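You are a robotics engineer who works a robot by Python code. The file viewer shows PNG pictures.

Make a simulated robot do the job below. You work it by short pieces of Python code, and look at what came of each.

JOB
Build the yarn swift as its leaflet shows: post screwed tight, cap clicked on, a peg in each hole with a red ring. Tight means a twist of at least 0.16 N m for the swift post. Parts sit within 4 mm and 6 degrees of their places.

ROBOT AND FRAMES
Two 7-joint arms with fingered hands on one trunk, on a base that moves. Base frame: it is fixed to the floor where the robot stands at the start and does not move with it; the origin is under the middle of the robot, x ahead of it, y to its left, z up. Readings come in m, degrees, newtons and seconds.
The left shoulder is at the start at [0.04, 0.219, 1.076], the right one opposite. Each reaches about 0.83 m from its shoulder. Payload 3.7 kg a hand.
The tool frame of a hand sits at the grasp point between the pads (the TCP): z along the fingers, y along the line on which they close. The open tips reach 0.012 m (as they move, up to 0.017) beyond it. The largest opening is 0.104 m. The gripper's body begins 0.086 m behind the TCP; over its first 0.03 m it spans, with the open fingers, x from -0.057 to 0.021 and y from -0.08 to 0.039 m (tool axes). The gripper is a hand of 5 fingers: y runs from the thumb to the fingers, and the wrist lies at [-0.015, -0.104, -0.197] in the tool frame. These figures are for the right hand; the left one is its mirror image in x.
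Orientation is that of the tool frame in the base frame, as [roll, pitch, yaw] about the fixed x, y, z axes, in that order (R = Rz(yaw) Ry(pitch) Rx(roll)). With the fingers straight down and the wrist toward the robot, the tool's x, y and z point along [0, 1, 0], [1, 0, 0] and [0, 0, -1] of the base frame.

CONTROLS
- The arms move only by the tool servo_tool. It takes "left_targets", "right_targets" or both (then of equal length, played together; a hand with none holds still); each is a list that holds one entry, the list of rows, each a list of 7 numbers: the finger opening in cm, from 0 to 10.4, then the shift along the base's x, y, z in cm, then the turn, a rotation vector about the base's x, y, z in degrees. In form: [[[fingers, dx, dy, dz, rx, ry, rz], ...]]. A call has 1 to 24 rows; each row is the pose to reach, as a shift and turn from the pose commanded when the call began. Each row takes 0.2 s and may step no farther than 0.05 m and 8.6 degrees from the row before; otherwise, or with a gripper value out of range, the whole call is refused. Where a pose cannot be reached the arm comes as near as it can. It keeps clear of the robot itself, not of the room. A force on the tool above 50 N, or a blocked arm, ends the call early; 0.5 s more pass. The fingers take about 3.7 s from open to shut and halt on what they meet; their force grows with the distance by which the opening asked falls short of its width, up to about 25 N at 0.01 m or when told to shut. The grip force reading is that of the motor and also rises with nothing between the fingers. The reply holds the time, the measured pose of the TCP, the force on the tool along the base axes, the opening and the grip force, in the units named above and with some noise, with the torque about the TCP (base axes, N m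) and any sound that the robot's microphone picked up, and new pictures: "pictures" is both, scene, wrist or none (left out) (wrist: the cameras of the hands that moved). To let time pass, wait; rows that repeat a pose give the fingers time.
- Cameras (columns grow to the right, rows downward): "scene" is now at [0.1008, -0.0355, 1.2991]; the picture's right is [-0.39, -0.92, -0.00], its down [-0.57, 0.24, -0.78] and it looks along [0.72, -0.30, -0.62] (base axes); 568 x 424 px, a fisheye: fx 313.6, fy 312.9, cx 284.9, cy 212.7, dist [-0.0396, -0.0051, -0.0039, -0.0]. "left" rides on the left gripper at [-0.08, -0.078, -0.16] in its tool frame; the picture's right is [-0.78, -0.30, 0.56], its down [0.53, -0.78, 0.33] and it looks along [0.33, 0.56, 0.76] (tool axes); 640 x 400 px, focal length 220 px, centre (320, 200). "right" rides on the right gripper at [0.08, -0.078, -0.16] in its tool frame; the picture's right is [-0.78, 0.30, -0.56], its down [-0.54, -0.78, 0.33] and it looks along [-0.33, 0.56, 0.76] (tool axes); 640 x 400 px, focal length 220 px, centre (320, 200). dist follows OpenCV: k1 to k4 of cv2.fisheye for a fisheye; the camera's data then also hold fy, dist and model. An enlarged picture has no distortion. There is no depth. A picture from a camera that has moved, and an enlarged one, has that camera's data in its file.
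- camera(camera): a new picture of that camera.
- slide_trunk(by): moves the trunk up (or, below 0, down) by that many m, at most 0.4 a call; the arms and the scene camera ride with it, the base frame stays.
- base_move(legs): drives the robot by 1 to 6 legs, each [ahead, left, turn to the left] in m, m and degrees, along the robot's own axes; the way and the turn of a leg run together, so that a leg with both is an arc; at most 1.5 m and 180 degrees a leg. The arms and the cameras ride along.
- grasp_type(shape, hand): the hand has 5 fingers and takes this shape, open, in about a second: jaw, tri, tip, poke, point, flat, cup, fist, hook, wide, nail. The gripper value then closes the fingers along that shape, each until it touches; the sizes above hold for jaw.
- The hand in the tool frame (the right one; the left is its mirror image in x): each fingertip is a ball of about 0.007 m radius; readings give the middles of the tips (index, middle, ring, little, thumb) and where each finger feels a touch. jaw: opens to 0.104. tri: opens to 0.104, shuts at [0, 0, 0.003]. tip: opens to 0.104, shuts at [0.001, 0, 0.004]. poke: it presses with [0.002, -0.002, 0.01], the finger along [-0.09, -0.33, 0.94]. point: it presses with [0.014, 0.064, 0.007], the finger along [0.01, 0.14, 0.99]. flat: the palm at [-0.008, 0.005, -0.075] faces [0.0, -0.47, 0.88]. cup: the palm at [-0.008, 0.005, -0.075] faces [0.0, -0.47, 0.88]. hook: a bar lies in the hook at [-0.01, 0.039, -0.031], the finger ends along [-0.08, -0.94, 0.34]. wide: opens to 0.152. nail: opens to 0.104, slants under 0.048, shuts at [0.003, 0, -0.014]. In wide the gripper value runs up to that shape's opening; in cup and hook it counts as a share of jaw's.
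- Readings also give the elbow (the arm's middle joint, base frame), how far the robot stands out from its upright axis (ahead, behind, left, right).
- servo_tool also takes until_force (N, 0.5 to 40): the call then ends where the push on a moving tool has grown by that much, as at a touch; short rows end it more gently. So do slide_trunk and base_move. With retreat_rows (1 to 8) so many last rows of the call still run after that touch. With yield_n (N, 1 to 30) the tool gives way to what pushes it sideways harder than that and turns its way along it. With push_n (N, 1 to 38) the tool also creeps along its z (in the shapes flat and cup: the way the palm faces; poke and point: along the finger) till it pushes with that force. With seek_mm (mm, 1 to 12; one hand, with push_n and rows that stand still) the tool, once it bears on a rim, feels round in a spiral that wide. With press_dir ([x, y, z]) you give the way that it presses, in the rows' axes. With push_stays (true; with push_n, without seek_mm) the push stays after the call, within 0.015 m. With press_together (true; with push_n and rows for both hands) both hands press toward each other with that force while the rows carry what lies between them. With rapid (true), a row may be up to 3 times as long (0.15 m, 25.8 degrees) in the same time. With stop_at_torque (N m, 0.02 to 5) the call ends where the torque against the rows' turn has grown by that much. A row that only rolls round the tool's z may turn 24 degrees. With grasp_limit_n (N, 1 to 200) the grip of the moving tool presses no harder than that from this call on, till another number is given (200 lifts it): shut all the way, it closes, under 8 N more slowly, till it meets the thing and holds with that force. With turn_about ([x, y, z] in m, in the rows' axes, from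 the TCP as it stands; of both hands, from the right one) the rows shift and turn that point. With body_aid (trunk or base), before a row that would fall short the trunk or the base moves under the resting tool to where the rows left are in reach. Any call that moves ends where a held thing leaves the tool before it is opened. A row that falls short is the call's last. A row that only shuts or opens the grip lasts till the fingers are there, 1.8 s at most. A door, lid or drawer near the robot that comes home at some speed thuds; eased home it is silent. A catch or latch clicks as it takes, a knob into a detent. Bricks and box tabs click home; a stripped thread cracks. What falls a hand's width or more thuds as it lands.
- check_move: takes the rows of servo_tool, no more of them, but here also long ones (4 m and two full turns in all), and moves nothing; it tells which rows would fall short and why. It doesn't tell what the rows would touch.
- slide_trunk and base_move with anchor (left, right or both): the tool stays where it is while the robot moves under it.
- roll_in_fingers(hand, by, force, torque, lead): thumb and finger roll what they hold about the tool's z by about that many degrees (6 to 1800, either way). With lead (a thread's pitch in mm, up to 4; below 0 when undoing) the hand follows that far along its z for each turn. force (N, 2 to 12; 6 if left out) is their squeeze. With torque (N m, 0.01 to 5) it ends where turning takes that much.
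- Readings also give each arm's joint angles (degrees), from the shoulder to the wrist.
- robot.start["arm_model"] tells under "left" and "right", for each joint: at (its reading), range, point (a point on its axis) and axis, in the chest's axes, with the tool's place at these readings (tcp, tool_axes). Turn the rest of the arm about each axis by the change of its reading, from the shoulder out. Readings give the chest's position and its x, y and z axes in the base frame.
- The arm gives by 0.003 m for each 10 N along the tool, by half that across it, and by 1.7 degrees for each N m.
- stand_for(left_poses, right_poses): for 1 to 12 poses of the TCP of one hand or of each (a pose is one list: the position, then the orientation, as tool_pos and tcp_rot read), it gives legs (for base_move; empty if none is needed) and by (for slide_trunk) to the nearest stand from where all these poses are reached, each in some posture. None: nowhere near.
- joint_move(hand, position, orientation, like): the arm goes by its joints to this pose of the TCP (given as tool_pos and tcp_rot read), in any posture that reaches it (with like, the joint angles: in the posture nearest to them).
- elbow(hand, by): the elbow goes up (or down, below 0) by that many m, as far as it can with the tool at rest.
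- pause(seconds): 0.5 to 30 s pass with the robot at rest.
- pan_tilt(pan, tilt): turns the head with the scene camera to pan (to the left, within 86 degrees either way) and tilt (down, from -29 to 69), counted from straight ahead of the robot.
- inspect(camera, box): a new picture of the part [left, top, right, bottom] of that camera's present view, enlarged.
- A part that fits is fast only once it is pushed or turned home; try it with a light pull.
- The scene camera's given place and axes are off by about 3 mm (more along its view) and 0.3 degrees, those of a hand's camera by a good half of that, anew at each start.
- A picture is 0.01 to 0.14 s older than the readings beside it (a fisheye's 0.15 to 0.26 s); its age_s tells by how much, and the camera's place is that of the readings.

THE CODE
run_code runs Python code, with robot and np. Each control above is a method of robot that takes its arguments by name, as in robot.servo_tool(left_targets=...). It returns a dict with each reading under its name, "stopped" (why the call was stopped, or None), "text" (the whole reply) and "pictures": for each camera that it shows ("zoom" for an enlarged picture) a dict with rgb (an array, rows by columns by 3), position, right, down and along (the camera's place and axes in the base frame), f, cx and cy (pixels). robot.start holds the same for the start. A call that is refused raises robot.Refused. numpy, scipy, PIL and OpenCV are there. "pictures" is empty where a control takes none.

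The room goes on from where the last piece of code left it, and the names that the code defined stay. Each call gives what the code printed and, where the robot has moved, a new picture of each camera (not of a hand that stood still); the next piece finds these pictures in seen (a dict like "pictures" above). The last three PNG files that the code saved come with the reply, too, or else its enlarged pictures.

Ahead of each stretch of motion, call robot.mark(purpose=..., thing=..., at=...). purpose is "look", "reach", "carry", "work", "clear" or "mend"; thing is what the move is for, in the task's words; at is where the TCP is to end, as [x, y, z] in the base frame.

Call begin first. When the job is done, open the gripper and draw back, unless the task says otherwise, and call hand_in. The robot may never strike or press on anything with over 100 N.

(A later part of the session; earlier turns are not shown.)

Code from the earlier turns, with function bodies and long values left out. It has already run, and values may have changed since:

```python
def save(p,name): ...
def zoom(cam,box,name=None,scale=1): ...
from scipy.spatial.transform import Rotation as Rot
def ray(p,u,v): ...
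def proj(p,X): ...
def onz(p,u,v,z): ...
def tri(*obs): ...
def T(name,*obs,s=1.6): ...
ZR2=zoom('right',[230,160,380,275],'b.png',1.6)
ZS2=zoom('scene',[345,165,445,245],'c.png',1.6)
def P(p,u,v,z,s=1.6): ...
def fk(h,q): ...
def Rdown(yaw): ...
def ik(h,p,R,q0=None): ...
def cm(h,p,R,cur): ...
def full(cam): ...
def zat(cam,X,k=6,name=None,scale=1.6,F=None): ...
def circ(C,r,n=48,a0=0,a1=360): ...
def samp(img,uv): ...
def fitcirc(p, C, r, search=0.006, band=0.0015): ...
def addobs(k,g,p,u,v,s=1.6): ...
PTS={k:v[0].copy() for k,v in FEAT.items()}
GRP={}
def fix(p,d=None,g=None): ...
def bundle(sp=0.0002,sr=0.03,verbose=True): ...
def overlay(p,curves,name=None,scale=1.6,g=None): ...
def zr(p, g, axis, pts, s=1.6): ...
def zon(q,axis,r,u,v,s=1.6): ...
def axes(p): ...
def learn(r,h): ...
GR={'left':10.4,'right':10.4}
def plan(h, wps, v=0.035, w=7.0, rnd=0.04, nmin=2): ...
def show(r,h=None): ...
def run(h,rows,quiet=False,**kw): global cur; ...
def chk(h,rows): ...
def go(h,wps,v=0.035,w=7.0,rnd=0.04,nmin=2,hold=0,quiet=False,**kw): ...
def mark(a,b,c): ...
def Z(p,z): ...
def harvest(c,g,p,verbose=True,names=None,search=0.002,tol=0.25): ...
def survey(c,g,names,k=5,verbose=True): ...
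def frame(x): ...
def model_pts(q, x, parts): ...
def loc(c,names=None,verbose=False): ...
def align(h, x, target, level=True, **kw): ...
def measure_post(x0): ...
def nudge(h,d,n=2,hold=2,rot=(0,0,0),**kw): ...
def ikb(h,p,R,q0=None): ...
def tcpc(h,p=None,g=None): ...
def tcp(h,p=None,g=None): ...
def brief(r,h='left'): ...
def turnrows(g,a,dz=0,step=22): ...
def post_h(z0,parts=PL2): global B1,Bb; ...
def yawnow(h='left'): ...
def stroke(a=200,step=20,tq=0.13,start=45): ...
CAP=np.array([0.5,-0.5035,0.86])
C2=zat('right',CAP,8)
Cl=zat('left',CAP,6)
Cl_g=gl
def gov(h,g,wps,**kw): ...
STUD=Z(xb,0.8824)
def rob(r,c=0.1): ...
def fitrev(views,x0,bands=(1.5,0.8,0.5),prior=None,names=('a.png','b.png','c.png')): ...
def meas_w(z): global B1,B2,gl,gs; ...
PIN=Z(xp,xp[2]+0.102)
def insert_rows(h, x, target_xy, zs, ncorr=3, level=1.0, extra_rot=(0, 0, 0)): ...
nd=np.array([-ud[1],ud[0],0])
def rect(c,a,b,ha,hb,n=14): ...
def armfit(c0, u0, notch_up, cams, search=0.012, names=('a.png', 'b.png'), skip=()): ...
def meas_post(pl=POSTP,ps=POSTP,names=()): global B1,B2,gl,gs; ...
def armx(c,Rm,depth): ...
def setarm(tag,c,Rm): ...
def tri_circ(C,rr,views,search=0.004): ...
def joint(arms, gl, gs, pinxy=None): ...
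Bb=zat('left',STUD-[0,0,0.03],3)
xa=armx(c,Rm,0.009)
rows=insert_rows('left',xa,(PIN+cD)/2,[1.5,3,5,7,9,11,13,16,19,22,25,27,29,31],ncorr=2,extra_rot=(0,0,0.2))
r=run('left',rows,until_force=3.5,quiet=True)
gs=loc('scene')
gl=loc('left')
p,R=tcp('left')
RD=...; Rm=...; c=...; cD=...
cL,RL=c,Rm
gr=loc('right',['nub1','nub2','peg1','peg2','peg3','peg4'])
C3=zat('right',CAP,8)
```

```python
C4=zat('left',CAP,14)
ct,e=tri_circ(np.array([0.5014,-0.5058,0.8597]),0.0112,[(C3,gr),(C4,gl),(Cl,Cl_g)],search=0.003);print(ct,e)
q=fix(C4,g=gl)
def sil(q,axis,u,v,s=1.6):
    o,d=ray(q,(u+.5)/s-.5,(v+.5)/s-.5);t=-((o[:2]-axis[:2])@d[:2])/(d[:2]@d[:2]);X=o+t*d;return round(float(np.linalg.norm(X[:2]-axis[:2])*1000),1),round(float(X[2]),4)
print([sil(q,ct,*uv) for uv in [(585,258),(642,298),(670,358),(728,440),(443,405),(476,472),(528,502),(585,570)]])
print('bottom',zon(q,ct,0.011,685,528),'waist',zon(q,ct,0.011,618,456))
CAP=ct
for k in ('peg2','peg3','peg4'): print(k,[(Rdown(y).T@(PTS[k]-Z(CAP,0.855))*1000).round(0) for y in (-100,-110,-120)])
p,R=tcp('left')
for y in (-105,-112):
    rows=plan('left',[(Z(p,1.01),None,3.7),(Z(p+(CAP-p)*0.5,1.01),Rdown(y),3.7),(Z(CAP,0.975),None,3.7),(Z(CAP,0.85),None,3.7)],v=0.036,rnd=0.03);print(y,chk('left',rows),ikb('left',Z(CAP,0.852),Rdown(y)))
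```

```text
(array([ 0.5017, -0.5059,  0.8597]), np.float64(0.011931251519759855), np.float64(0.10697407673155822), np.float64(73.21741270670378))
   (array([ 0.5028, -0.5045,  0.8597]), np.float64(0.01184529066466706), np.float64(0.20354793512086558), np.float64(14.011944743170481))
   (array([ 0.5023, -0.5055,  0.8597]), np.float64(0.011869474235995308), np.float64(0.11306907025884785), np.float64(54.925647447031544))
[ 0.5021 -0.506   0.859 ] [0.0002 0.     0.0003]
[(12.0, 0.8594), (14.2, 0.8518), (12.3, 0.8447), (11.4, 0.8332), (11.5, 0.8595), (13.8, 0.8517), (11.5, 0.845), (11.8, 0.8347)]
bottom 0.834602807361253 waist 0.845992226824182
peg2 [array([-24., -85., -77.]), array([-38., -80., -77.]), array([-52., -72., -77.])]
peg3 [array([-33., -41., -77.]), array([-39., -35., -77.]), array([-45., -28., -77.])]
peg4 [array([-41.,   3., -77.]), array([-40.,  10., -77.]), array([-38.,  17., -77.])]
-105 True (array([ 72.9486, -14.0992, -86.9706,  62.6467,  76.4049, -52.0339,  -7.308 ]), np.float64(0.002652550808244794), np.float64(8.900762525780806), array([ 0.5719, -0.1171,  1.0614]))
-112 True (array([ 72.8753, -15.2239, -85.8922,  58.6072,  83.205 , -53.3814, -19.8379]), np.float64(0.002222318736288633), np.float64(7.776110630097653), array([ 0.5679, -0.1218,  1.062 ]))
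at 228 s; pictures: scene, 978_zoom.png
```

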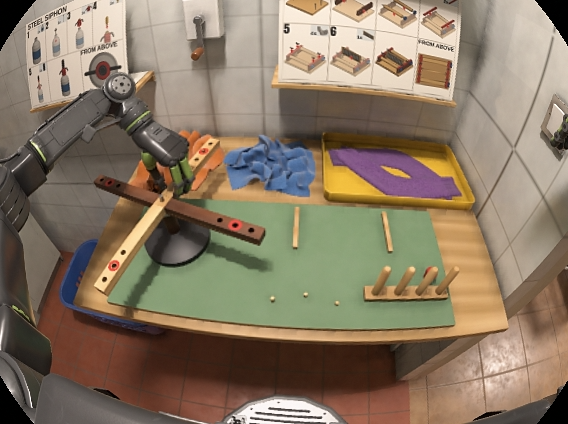

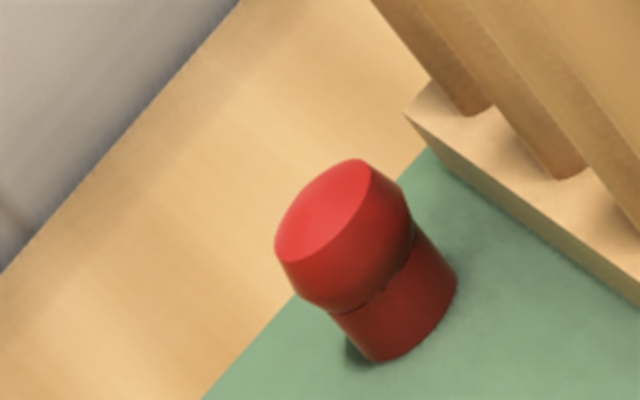

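```python
p,R=tcp('left');Rc=Rdown(-111.5)
mark('clear','light arm',Z(p,1.0))
r=run('left',[[3.7,0,0,0,0,0,0]],quiet=True);brief(r)
mark('reach','cap',Z(CAP,0.856))
r=go('left',[(Z(p,1.008),None,3.9),(Z(p+(CAP-p)*0.55,1.01),Rc,4.2),(Z(CAP,0.965)+0.022*nd,Rc,4.2),(Z(CAP,0.885)+0.003*nd,None,4.2)],v=0.038,rnd=0.03,hold=3,quiet=True);brief(r);learn(r,'left');print(r['left_elbow'],r['left_joint angles'])
p,R=tcp('left');B1=zat('left',CAP,4,'a.png');o=fitcirc(fix(B1),CAP,0.012,search=0.006);print(o,'cap in tool',R.T@(o[0]-p)*1000)
zat('scene',CAP+[0,0,0.04],5,'b.png');
```

```text
None [0.7823, -0.0526, 0.9505] [180.0, 4.1, -36.4] F [0.85, -0.62, -0.21] T [0.01, 0.02, 0.01] w 0.0376 0.0 t 229.0 {}
None [0.5066, -0.5074, 0.8851] [179.7, 0.1, -21.8] F [-0.08, 0.37, -0.31] T [0.02, 0.03, -0.02] w 0.0416 0.1 t 233.7 {}
[0.5873, -0.1227, 1.1106] [83.0, -13.3, -93.7, 62.4, 95.2, -48.7, -17.1]
(array([ 0.5023, -0.5068,  0.859 ]), np.float64(0.011948567943809172), np.float64(0.4707178546456514), np.float64(24.299532754684996)) cap in tool [-3.0416 -0.1066 26.2428]
at 234 s; pictures: scene, left, a.png, b.png
```

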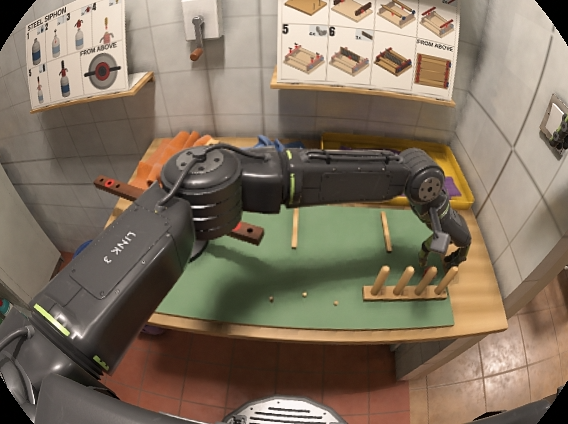

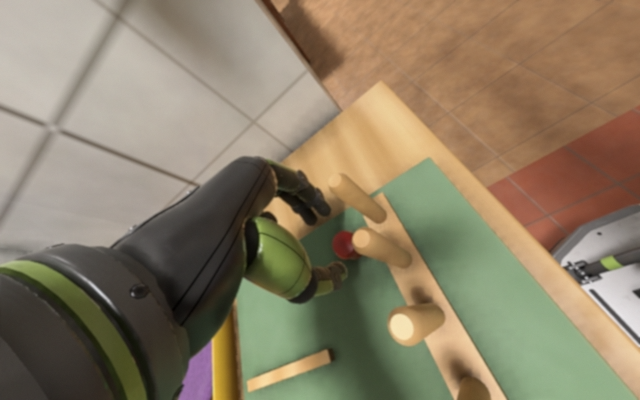

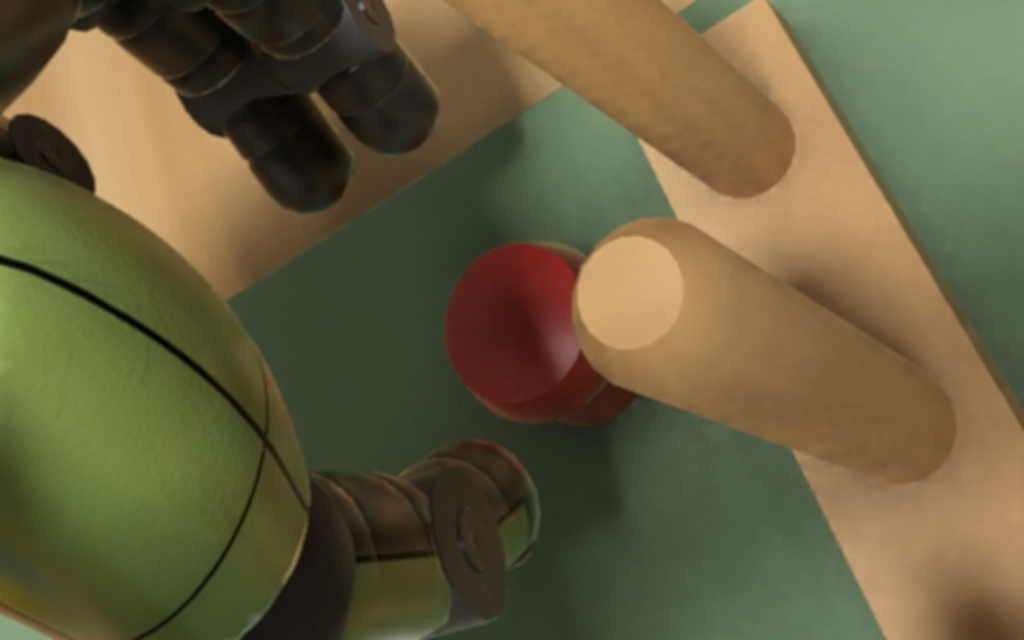

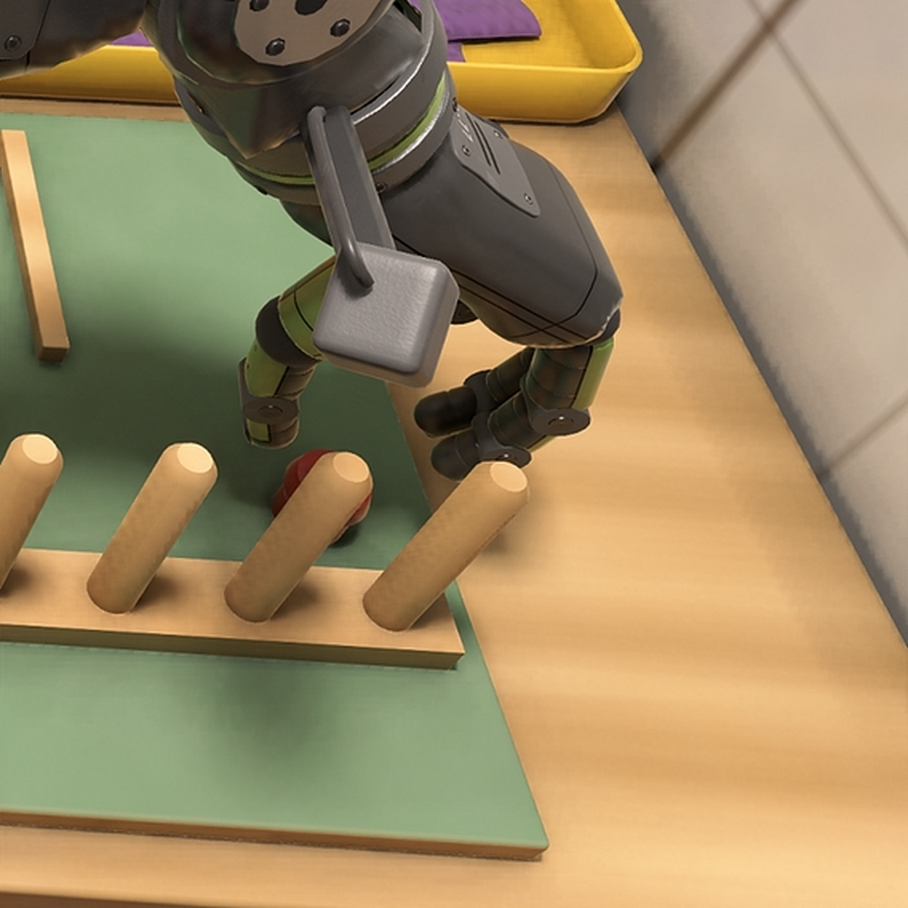

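```python
gl=loc('left',['peg1','peg2','peg3','peg4']);p,R=tcp('left',g=gl);o=fitcirc(fix(B1,g=gl),CAP,0.012,search=0.004);print(p,o,R.T@(o[0]-p)*1000)
r=gov('left',gl,[(Z(o[0],0.8558)+Rc@[0,0.0005,0],Rc,3.6)],v=0.007,until_force=3,quiet=True);brief(r)
assert not r['stopped']
r=run('left',[[0,0,0,0,0,0,0]]*2,grasp_limit_n=12);learn(r,'left')
B1=zat('left',CAP,4,'a.png');zat('right',CAP,5,'b.png');
```

```text
L43 1 feat [ 0.6  0.9 -0.3 -0.3  0.2  0. ] res [0.02]
[ 0.5052 -0.5072  0.8849] (array([ 0.5024, -0.5059,  0.859 ]), np.float64(0.011924674497025051), np.float64(0.4700370301409195), np.float64(23.247980224669544)) [-3.1751 -0.2433 25.9128]
None [0.503, -0.508, 0.8546] [-179.7, 0.2, -21.2] F [-0.4, 0.3, 0.8] T [0.02, 0.0, -0.01] w 0.0377 0.2 t 235.6 {}
left_tool_pos: [0.5033, -0.508, 0.8551]
left_tcp_rot: [-179.7, 0.1, -21.2]
left_force: [0.7, -0.1, 2.2]
left_mean force: [0.22, 0.06, 0.77]
left_torque: [-0.03, 0.03, 0.04]
left_grip_width: 0.0187
left_gripper_force: 9.9
left_shape: tri
left_fingertips: [[-0.0104, 0.0149, 0.0033], [0.0089, 0.0146, 0.0038], [0.0248, -0.0064, -0.0621], [0.036, -0.0074, -0.0677], [0.0007, -0.0197, 0.0033]]
left_touch: [[-0.0073, 0.0112, 0.0051], [0.0063, 0.0098, 0.005], -, -, [-0.0002, -0.0156, 0.0042]]
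left_joint angles: [79.9, -14.3, -95.3, 60.5, 93.2, -47.1, -17.3]
left_elbow: [0.5769, -0.1238, 1.0929]
left joints allow a turn about the tool's z of: [20.0, -70.0]
at 237 s; pictures: scene, left, a.png, b.png
```

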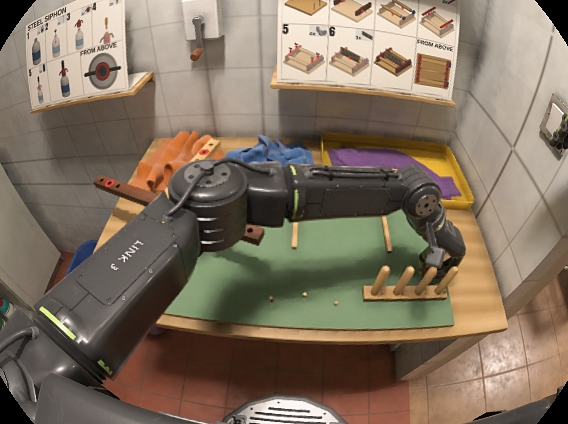

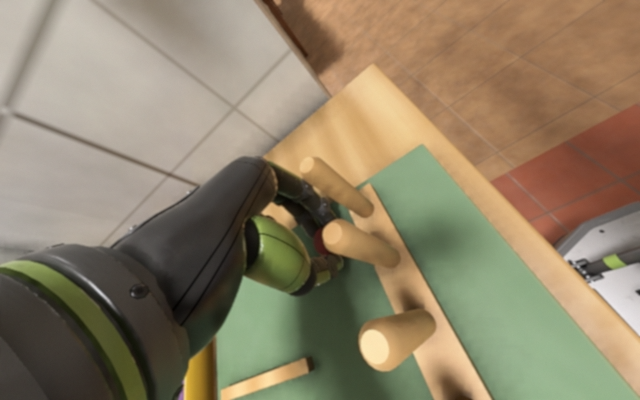

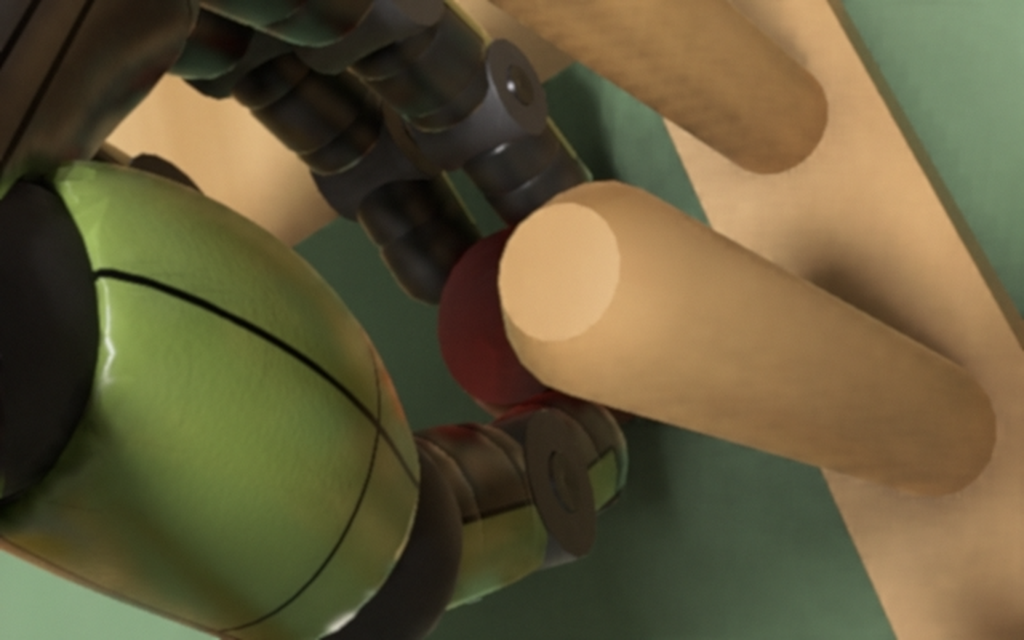

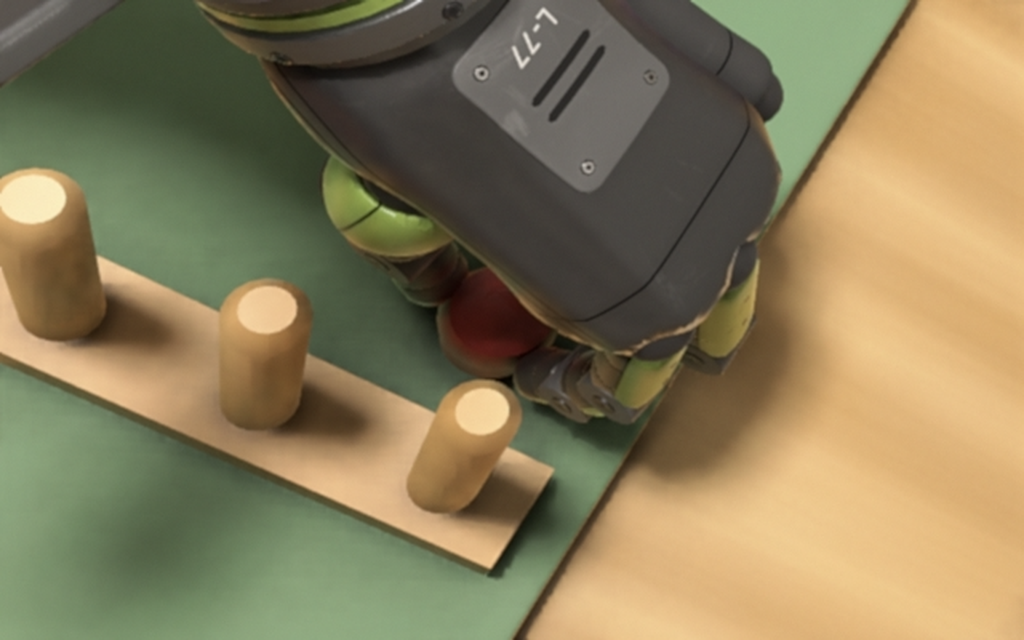

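```python
p,R=tcp('left');mark('carry','cap',Z(PIN,0.976))
r=go('left',[(p+[0,0,0.024]+0.002*nd,None,0)],v=0.008,quiet=True);brief(r)
assert r['left_grip_width']>0.014
Rq=Rdown(-100)
r=go('left',[(Z(p,0.96)+0.02*nd,None,0),(Z(p+(PIN-p)*0.45,1.02),None,0),(Z(PIN,1.018),Rq,0),(Z(PIN,0.997)+Rq@[0,0.002,0],None,0)],v=0.038,rnd=0.03,hold=3);learn(r,'left')
def regcross(verbose=False,holes=(-190,-130,130,190)):
    global gl,gs,cD,RD,cL,RL
    gs=loc('scene');gl=loc('left')
    (cD,RD),(cL,RL)=joint([(cD,RD,holes,Z(PIN,0.9540)),(cL,RL,holes,Z(PIN,0.9543))],gl,gs)
regcross()
p,R=tcp('left',g=gl);print(p)
A=zat('left',p-[0,0,0.012],5);B=zat('scene',p-[0,0,0.012],10)
CP=[('c',.025,.012,-180,170),('c',0,.0115,-70,70),('s',0.001,0.009,.0115,(1,-1))]
xc=fitrev([(A,gl,CP),(B,gs,CP)],[*(p+R@[0,-0.002,0.021]),0,0],bands=(2.5,1.5,.8,.5));print('off',(xc[:3]-PIN)*1000)
```

```text
None [0.5061, -0.5082, 0.8796] [-179.7, 0.1, -21.2] F [0.4, -0.4, 0.3] T [0.01, 0.02, -0.03] w 0.0178 11.5 t 239.2 {}
left_tool_pos: [0.7592, -0.0353, 0.9973]
left_tcp_rot: [179.6, -0.1, -10.1]
left_force: [0.4, -0.9, 0.6]
left_mean force: [-0.15, -0.08, -0.12]
left_torque: [0.01, 0.01, -0.02]
left_grip_width: 0.0185
left_gripper_force: 11.7
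left_shape: tri
left_fingertips: [[-0.0086, 0.0149, 0.0035], [0.0081, 0.014, 0.0044], [0.0249, -0.0051, -0.0658], [0.0368, -0.0057, -0.0705], [-0.0017, -0.0195, 0.0026]]
left_touch: [[-0.0073, 0.0115, 0.0053], [0.0064, 0.0097, 0.0052], -, -, [-0.0001, -0.0153, 0.0034]]
left_joint angles: [85.3, 64.1, -75.3, 92.2, 116.7, -76.0, -50.6]
left_elbow: [0.5917, 0.2766, 1.1431]
left joints allow a turn about the tool's z of: [130.0, -220.0]
S44 6 feat [ 0.1  0.2  0.2 -0.5 -0.   0.2] res [0.15 0.24 0.05 0.06 0.08 0.03]
L45 2 feat [-1.3 -1.4  0.1  1.2 -1.4 -0.7] res [0.13 0.08]
[-1.8 -0.4 -0.1  1.1 -0.3  0.2] [0.4 0.5 1.2 1.1 0.9 1.1 0.9 1.2 0.2 0.5 0.9 0.7 1.2 1.3 1.2] [(0, 130, 'l'), (0, 190, 'l'), (0, -190, 's'), (0, -130, 's'), (0, 130, 's'), (0, 190, 's'), (1, 130, 'l'), (1, -190, 's'), (1, -130, 's'), (1, 130, 's'), (1, 190, 's')]
[ 0.7587 -0.0344  0.954 ] az -128.98 slope 0.08 off [  0.2853   0.4296 -14.4992]
[ 0.7586 -0.0348  0.9538] az 141.54 slope 0.19 off [  0.1932  -0.017  -14.6058]
[ 0.7578 -0.0363  0.9978]
fit [ 0.7572 -0.035   0.975 ] tilt [0.44 0.98] med 0.071 used [0.9, 0.86]
off [-1.18   -0.1858  6.5604]
at 244 s; pictures: scene, left, a.png, b.png
```

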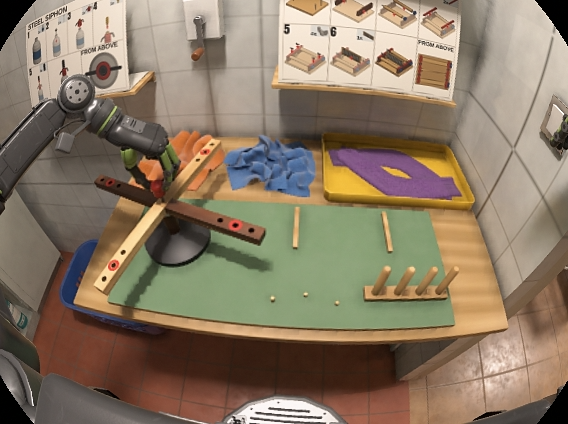

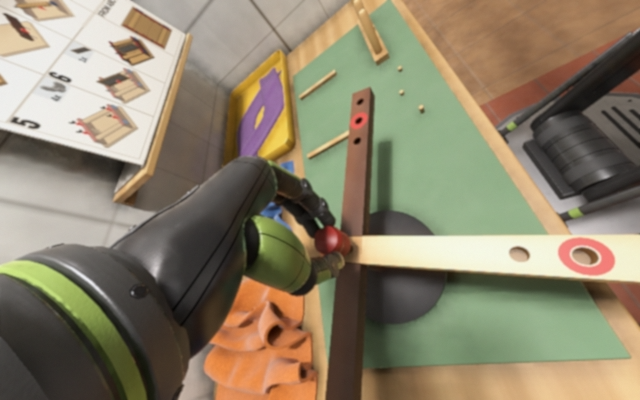

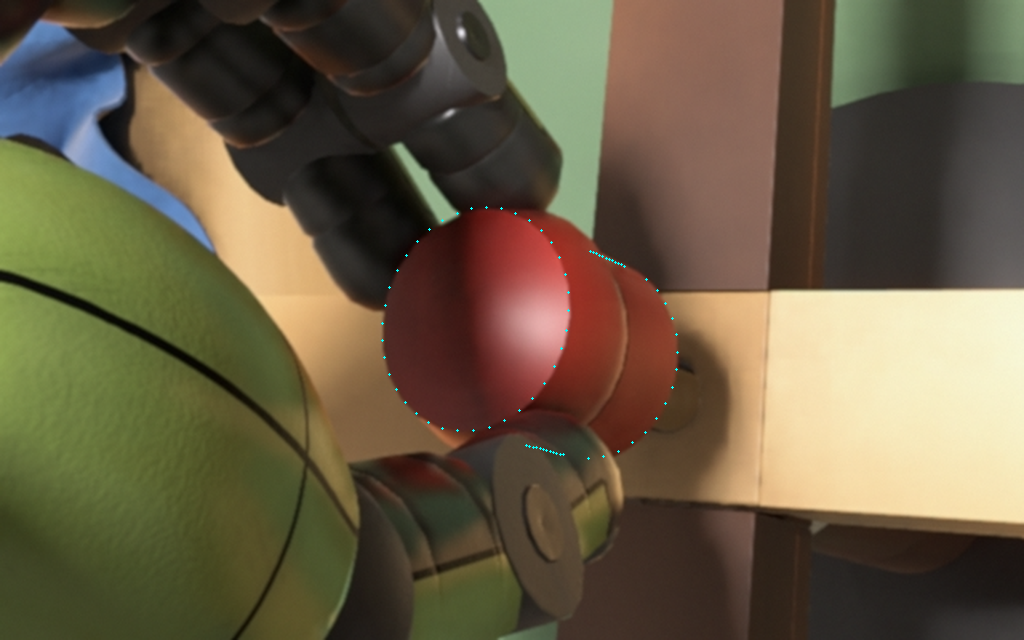

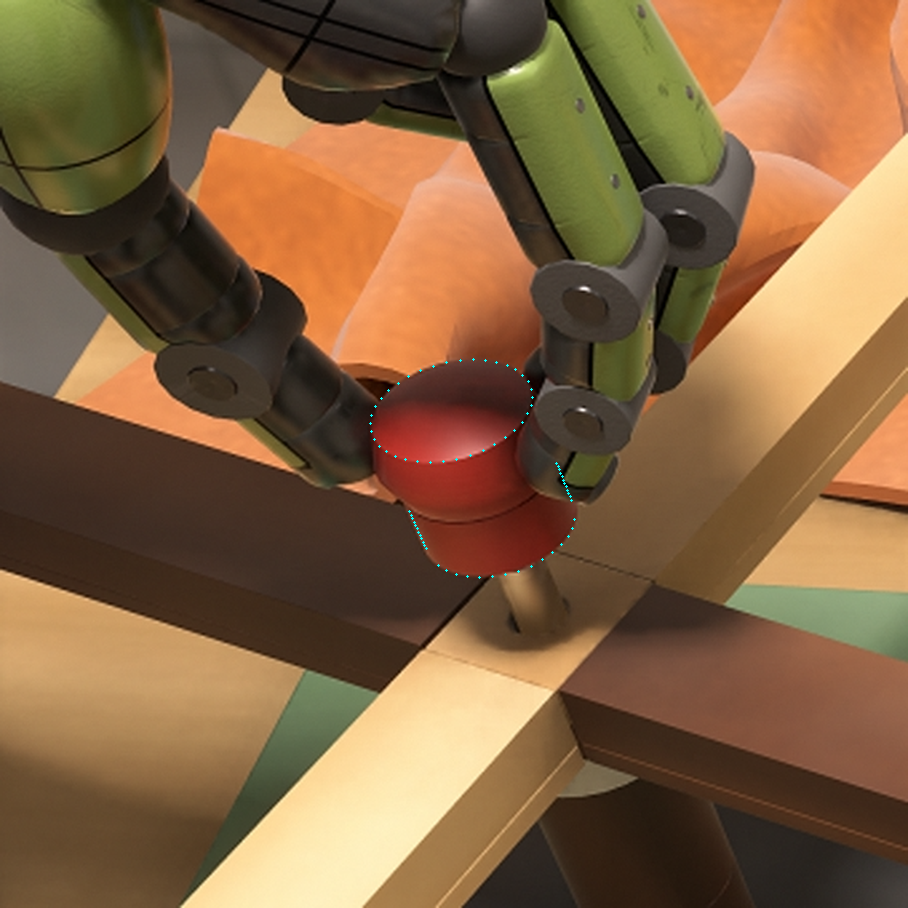

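```python
PIN[:2]=[0.7585,-0.0348]
rows=insert_rows('left',xc,PIN,[1.5,3,4.5,6,7.5,9,11,13,15,17,19,21,22.5],ncorr=3)
r=run('left',rows,until_force=4,grasp_limit_n=18);learn(r,'left')
def meas_cap():
    regcross();p,R=tcp('left',g=gl);print(p)
    A=zat('left',p-[0,0,0.012],5);B=zat('scene',p-[0,0,0.012],10)
    xc=fitrev([(A,gl,CP),(B,gs,CP)],[*(p+R@[0,-0.0015,0.0225]),0,0],bands=(2.5,1.5,.8,.5));print('off',(xc[:3]-PIN)*1000);return xc
xc=meas_cap()
```

```text
left_tool_pos: [0.7618, -0.0342, 0.9806]
left_tcp_rot: [179.5, -1.1, -10.1]
left_force: [-0.8, -0.1, 1.1]
left_torque: [0.01, 0.02, 0.01]
left_grip_width: 0.0168
left_gripper_force: 18.4
left_shape: tri
left_fingertips: [[-0.0106, 0.0151, 0.0042], [0.0081, 0.0137, 0.0035], [0.0249, -0.0051, -0.0658], [0.0368, -0.0057, -0.0705], [0.0002, -0.0186, 0.0033]]
left_touch: [[-0.008, 0.0109, 0.0049], [0.0051, 0.0097, 0.0044], -, -, [0.0005, -0.0141, 0.0039]]
left_joint angles: [82.9, 64.6, -75.3, 92.9, 115.6, -73.5, -52.2]
left_elbow: [0.5901, 0.2765, 1.1347]
left joints allow a turn about the tool's z of: [130.0, -200.0]
stopped in row 13 (left hand): the force on the tool changed by as much as was asked; the commanded pose now lies on the row's line, as far along as the tool got
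S46 6 feat [-0.   0.3  0.6 -0.7  0.1 -0.1] res [0.04 0.04 0.08 0.07 0.11 0.02]
L47 2 feat [-0.2 -0.3  0.1  0.1 -0.1  0.1] res [0.07 0.06]
[-0.6  0.2  0.2  0.5  0.3  0.2] [0.2 0.5 1.5 1.4 0.9 0.9 0.9 1.3 0.3 0.3 0.6 1.1 1.1 1.2 2.2] [(0, 130, 'l'), (0, 190, 'l'), (0, -190, 's'), (0, -130, 's'), (0, 130, 's'), (0, 190, 's'), (1, 130, 'l'), (1, -190, 's'), (1, -130, 's'), (1, 130, 's'), (1, 190, 's')]
[ 0.7585 -0.0345  0.9536] az -128.98 slope 0.15 off [  0.0331   0.3019 -14.817 ]
[ 0.7585 -0.035   0.9534] az 141.57 slope 0.27 off [  0.0453  -0.1641 -15.0341]
[ 0.7598 -0.0367  0.9803]
fit [ 0.7585 -0.0348  0.9574] tilt [1.86 1.06] med 0.111 used [0.88, 0.94]
off [ -0.0488   0.0044 -11.0996]
at 247 s; pictures: scene, left, a.png, b.png
```

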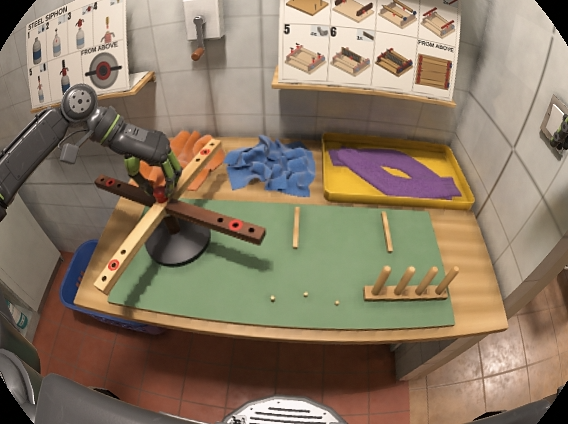

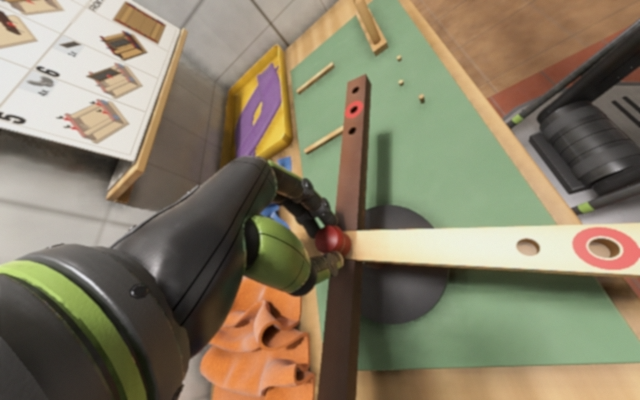

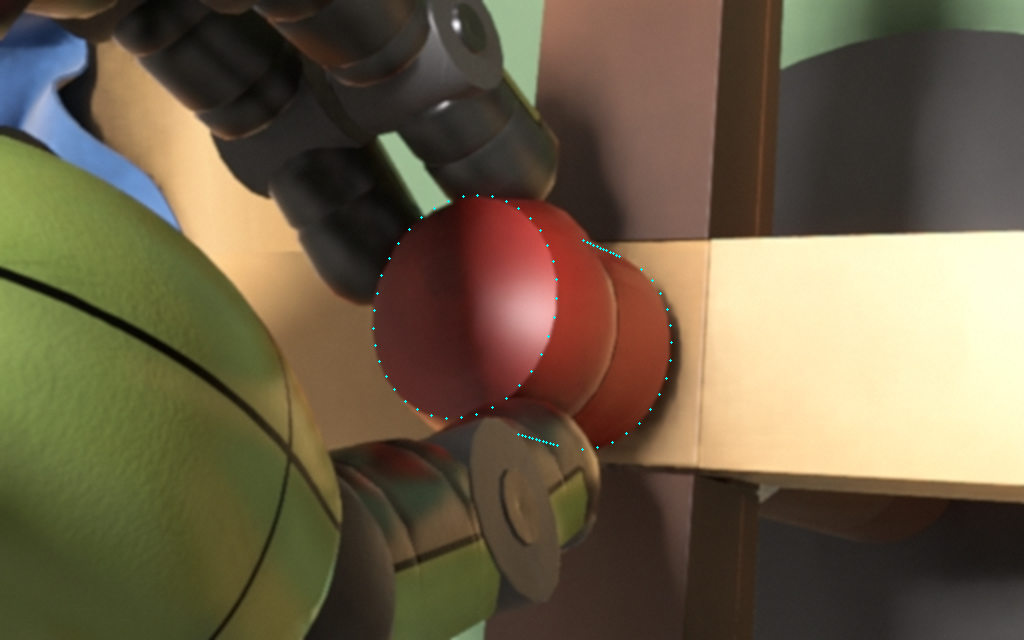

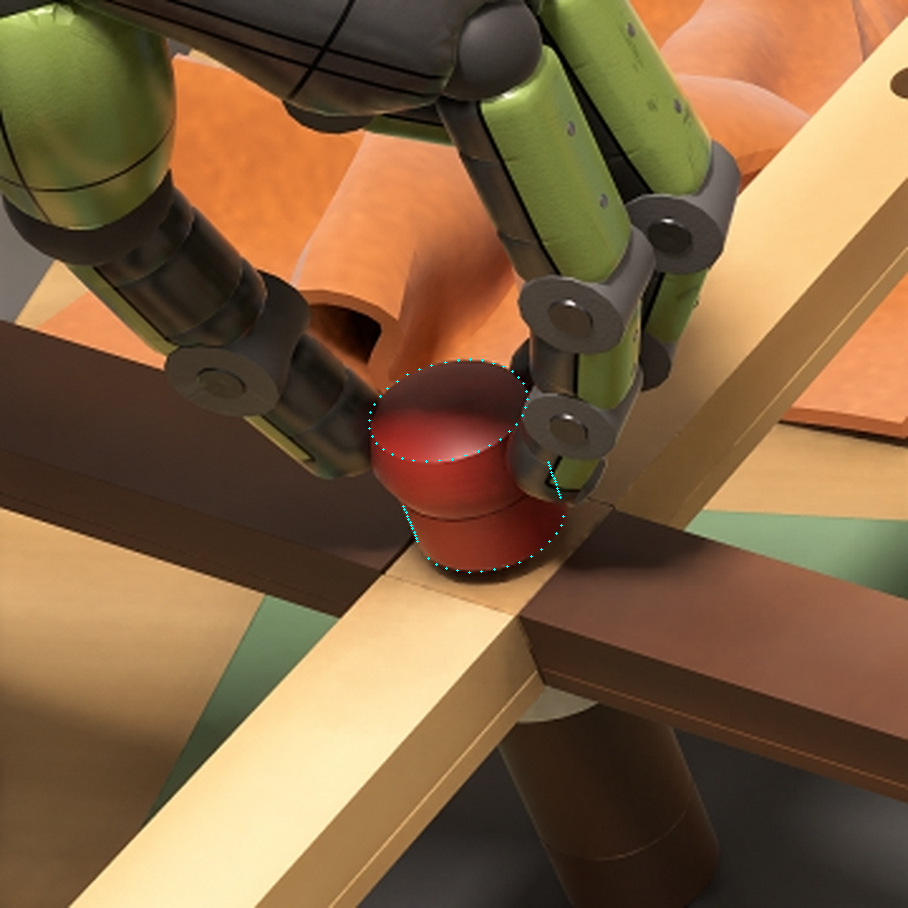

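```python
p,R=tcp('left');mark('work','cap',p-[0,0,0.003])
rows=insert_rows('left',xc,PIN,[0.8*(i+1) for i in range(14)],ncorr=3,level=0.8)
r=run('left',rows,until_force=16,grasp_limit_n=25);learn(r,'left')
print([k for k in r if not k.startswith(('left','right'))])
xc=meas_cap()
```

```text
left_tool_pos: [0.7649, -0.035, 0.9795]
left_tcp_rot: [177.8, -3.2, -9.6]
left_force: [4.1, 1.1, 2.2]
left_torque: [-0.06, 0.04, -0.15]
left_grip_width: 0.0145
left_gripper_force: 24.8
left_shape: tri
left_fingertips: [[-0.0063, 0.0152, 0.0045], [0.0092, 0.0075, 0.0027], [0.0249, -0.0051, -0.0658], [0.0368, -0.0057, -0.0705], [0.0, -0.0178, 0.002]]
left_touch: [[-0.0063, 0.0109, 0.0054], [0.0045, 0.0042, 0.0044], -, -, [-0.002, -0.0127, 0.0037]]
left_joint angles: [81.5, 65.8, -74.2, 93.8, 115.8, -70.9, -53.6]
left_elbow: [0.5863, 0.2826, 1.132]
left joints allow a turn about the tool's z of: [130.0, -200.0]
heard: snap
stopped in row 14 (left hand): the force on the tool changed by as much as was asked; the commanded pose now lies on the row's line, as far along as the tool got
['stopped', 'text', 'time_s', 'trunk travel left (down, up)', 'robot x, y, heading', 'stands out', 'chest position', 'chest axes', 'head pan, tilt', 'heard', 'stopped in row 14 (left hand)', 'pictures']
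S48 5 feat [ 0.3  0.5  1.  -0.4 -0.2 -0.2] res [0.05 0.1  0.05 0.09 0.1 ]
L49 2 feat [ 0.5 -1.  -0.6  1.6  1.   0.3] res [0.07 0.07]
[ 0.  -0.4 -0.4  1.   0.8  0.1] [0.2 0.5 1.  0.8 0.1 0.2 0.9 1.3 0.2 1.3 1.4 0.4 0.9 1.2 2. ] [(0, 130, 'l'), (0, 190, 'l'), (0, -190, 's'), (0, -130, 's'), (0, 130, 's'), (0, 190, 's'), (1, 130, 'l'), (1, -190, 's'), (1, -130, 's'), (1, 130, 's'), (1, 190, 's')]
[ 0.7584 -0.0344  0.9538] az -128.91 slope 0.01 off [ -0.1248   0.4118 -14.6486]
[ 0.7584 -0.0348  0.9535] az 141.6 slope 0.17 off [ -0.0665   0.0472 -14.9404]
[ 0.7626 -0.037   0.9797]
fit [ 0.7614 -0.0348  0.9592] tilt [6.   7.08] med 0.04 used [0.69, 0.69]
off [ 2.868   0.0036 -9.2556]
at 250 s; pictures: scene, left, a.png, b.png
```

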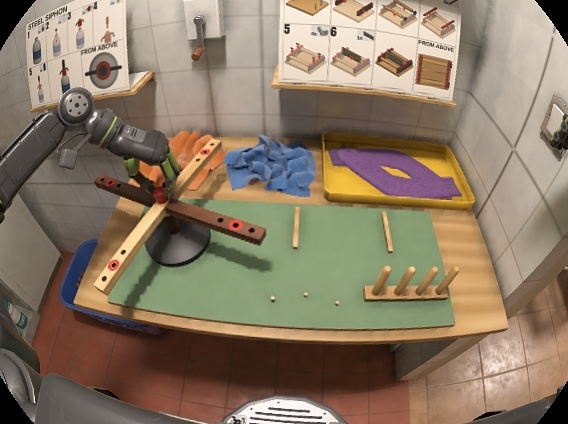

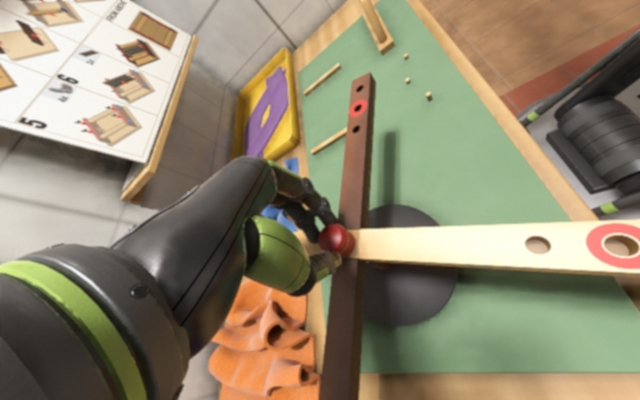

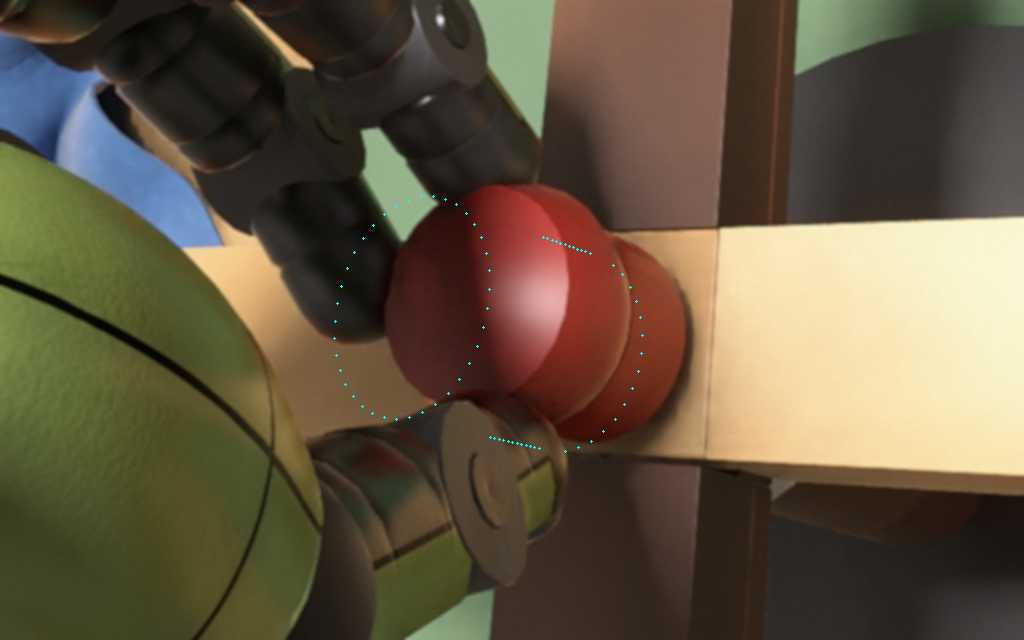

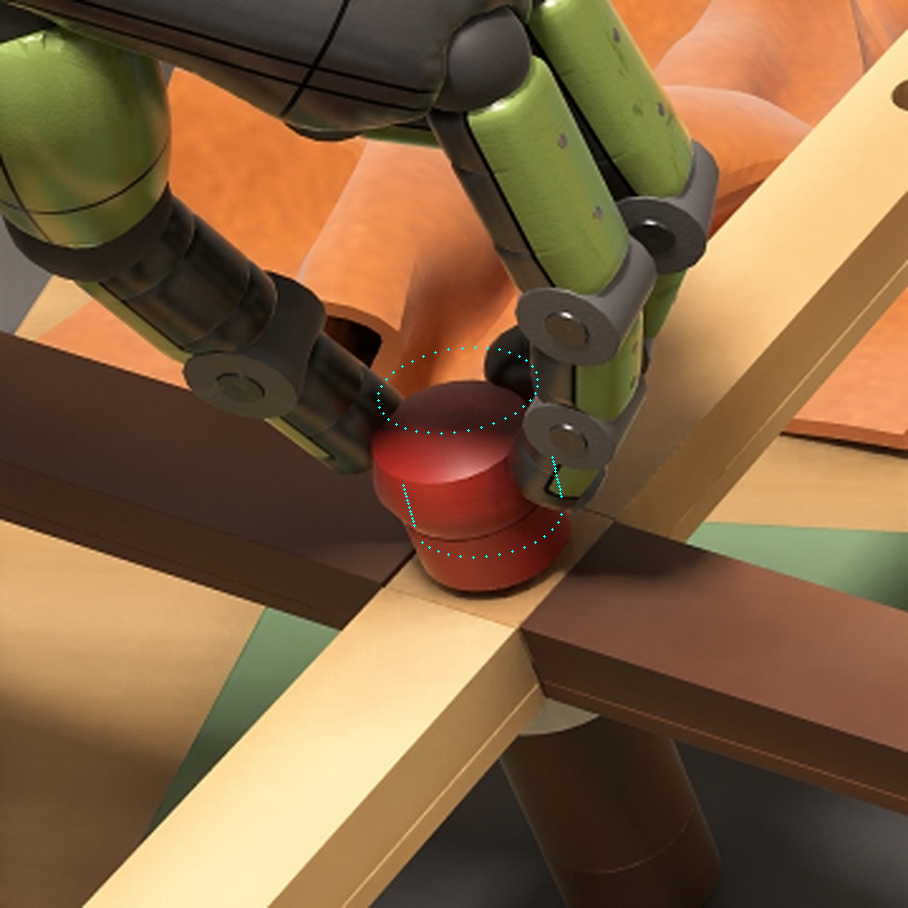

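```python
A=zat('left',Z(PIN,0.967),5);B=zat('scene',Z(PIN,0.967),10)
xc=fitrev([(A,gl,CP),(B,gs,CP)],[*Z(PIN,0.9555),0,0],bands=(2.5,1.5,.8,.5),names=());print('off',(xc[:3]-PIN)*1000)
mark('mend','cap',Z(PIN,xc[2]+0.0205))
p,R=tcp('left',g=gl);off=tcp('left')[0]-p
GR['left']=3.2
rows=[[3.2,0,0,0,0,0,0]]+plan('left',[(Z(PIN,xc[2]+0.0205)+Rq@[0,0.001,0]+off,Rq,3.2)],v=0.005,w=3)
r=run('left',rows+[rows[-1]]*2,quiet=True);brief(r)
regcross();p,R=tcp('left',g=gl);print(p,R.T@(PIN-p)*1000)
A=zat('left',Z(PIN,0.967),5);B=zat('scene',Z(PIN,0.967),10)
xc=fitrev([(A,gl,CP),(B,gs,CP)],[*Z(PIN,0.9555),0,0],bands=(2.5,1.5,.8,.5));print('off',(xc[:3]-PIN)*1000)
```

```text
fit [ 0.7579 -0.0345  0.956 ] tilt [1.02 0.92] med 0.095 used [0.83, 0.88]
off [ -0.5878   0.2788 -12.4058]
None [0.7608, -0.0341, 0.9742] [-179.7, 0.3, -9.7] F [0.05, -0.06, 0.15] T [0.0, 0.02, 0.04] w 0.035 0.1 t 252.8 {}
S50 5 feat [ 0.1  0.3  0.3 -0.5 -0.   0.1] res [0.15 0.22 0.06 0.08 0.04]
L51 2 feat [-1.1 -1.7 -0.   1.4 -1.  -0.6] res [0.15 0.1 ]
[-1.5 -1.  -0.3  0.7 -0.  -0.1] [0.3 0.7 0.9 0.8 1.  1.1 0.5 0.7 0.2 1.3 1.6 0.7 0.6 1.1 1.6] [(0, 130, 'l'), (0, 190, 'l'), (0, -190, 's'), (0, -130, 's'), (0, 130, 's'), (0, 190, 's'), (1, 130, 'l'), (1, -190, 's'), (1, -130, 's'), (1, 130, 's'), (1, 190, 's')]
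[ 0.7585 -0.0344  0.9539] az -128.98 slope 0.07 off [  0.0189   0.4184 -14.542 ]
[ 0.7586 -0.0347  0.9537] az 141.55 slope 0.13 off [  0.0894   0.0528 -14.7678]
[ 0.7586 -0.0361  0.9752] [-0.3174 -1.2003  6.7413]
fit [ 0.7583 -0.0346  0.9562] tilt [0.77 0.67] med 0.077 used [0.88, 0.88]
off [ -0.1759   0.2271 -12.2856]
at 253 s; pictures: scene, left, a.png, b.png
```

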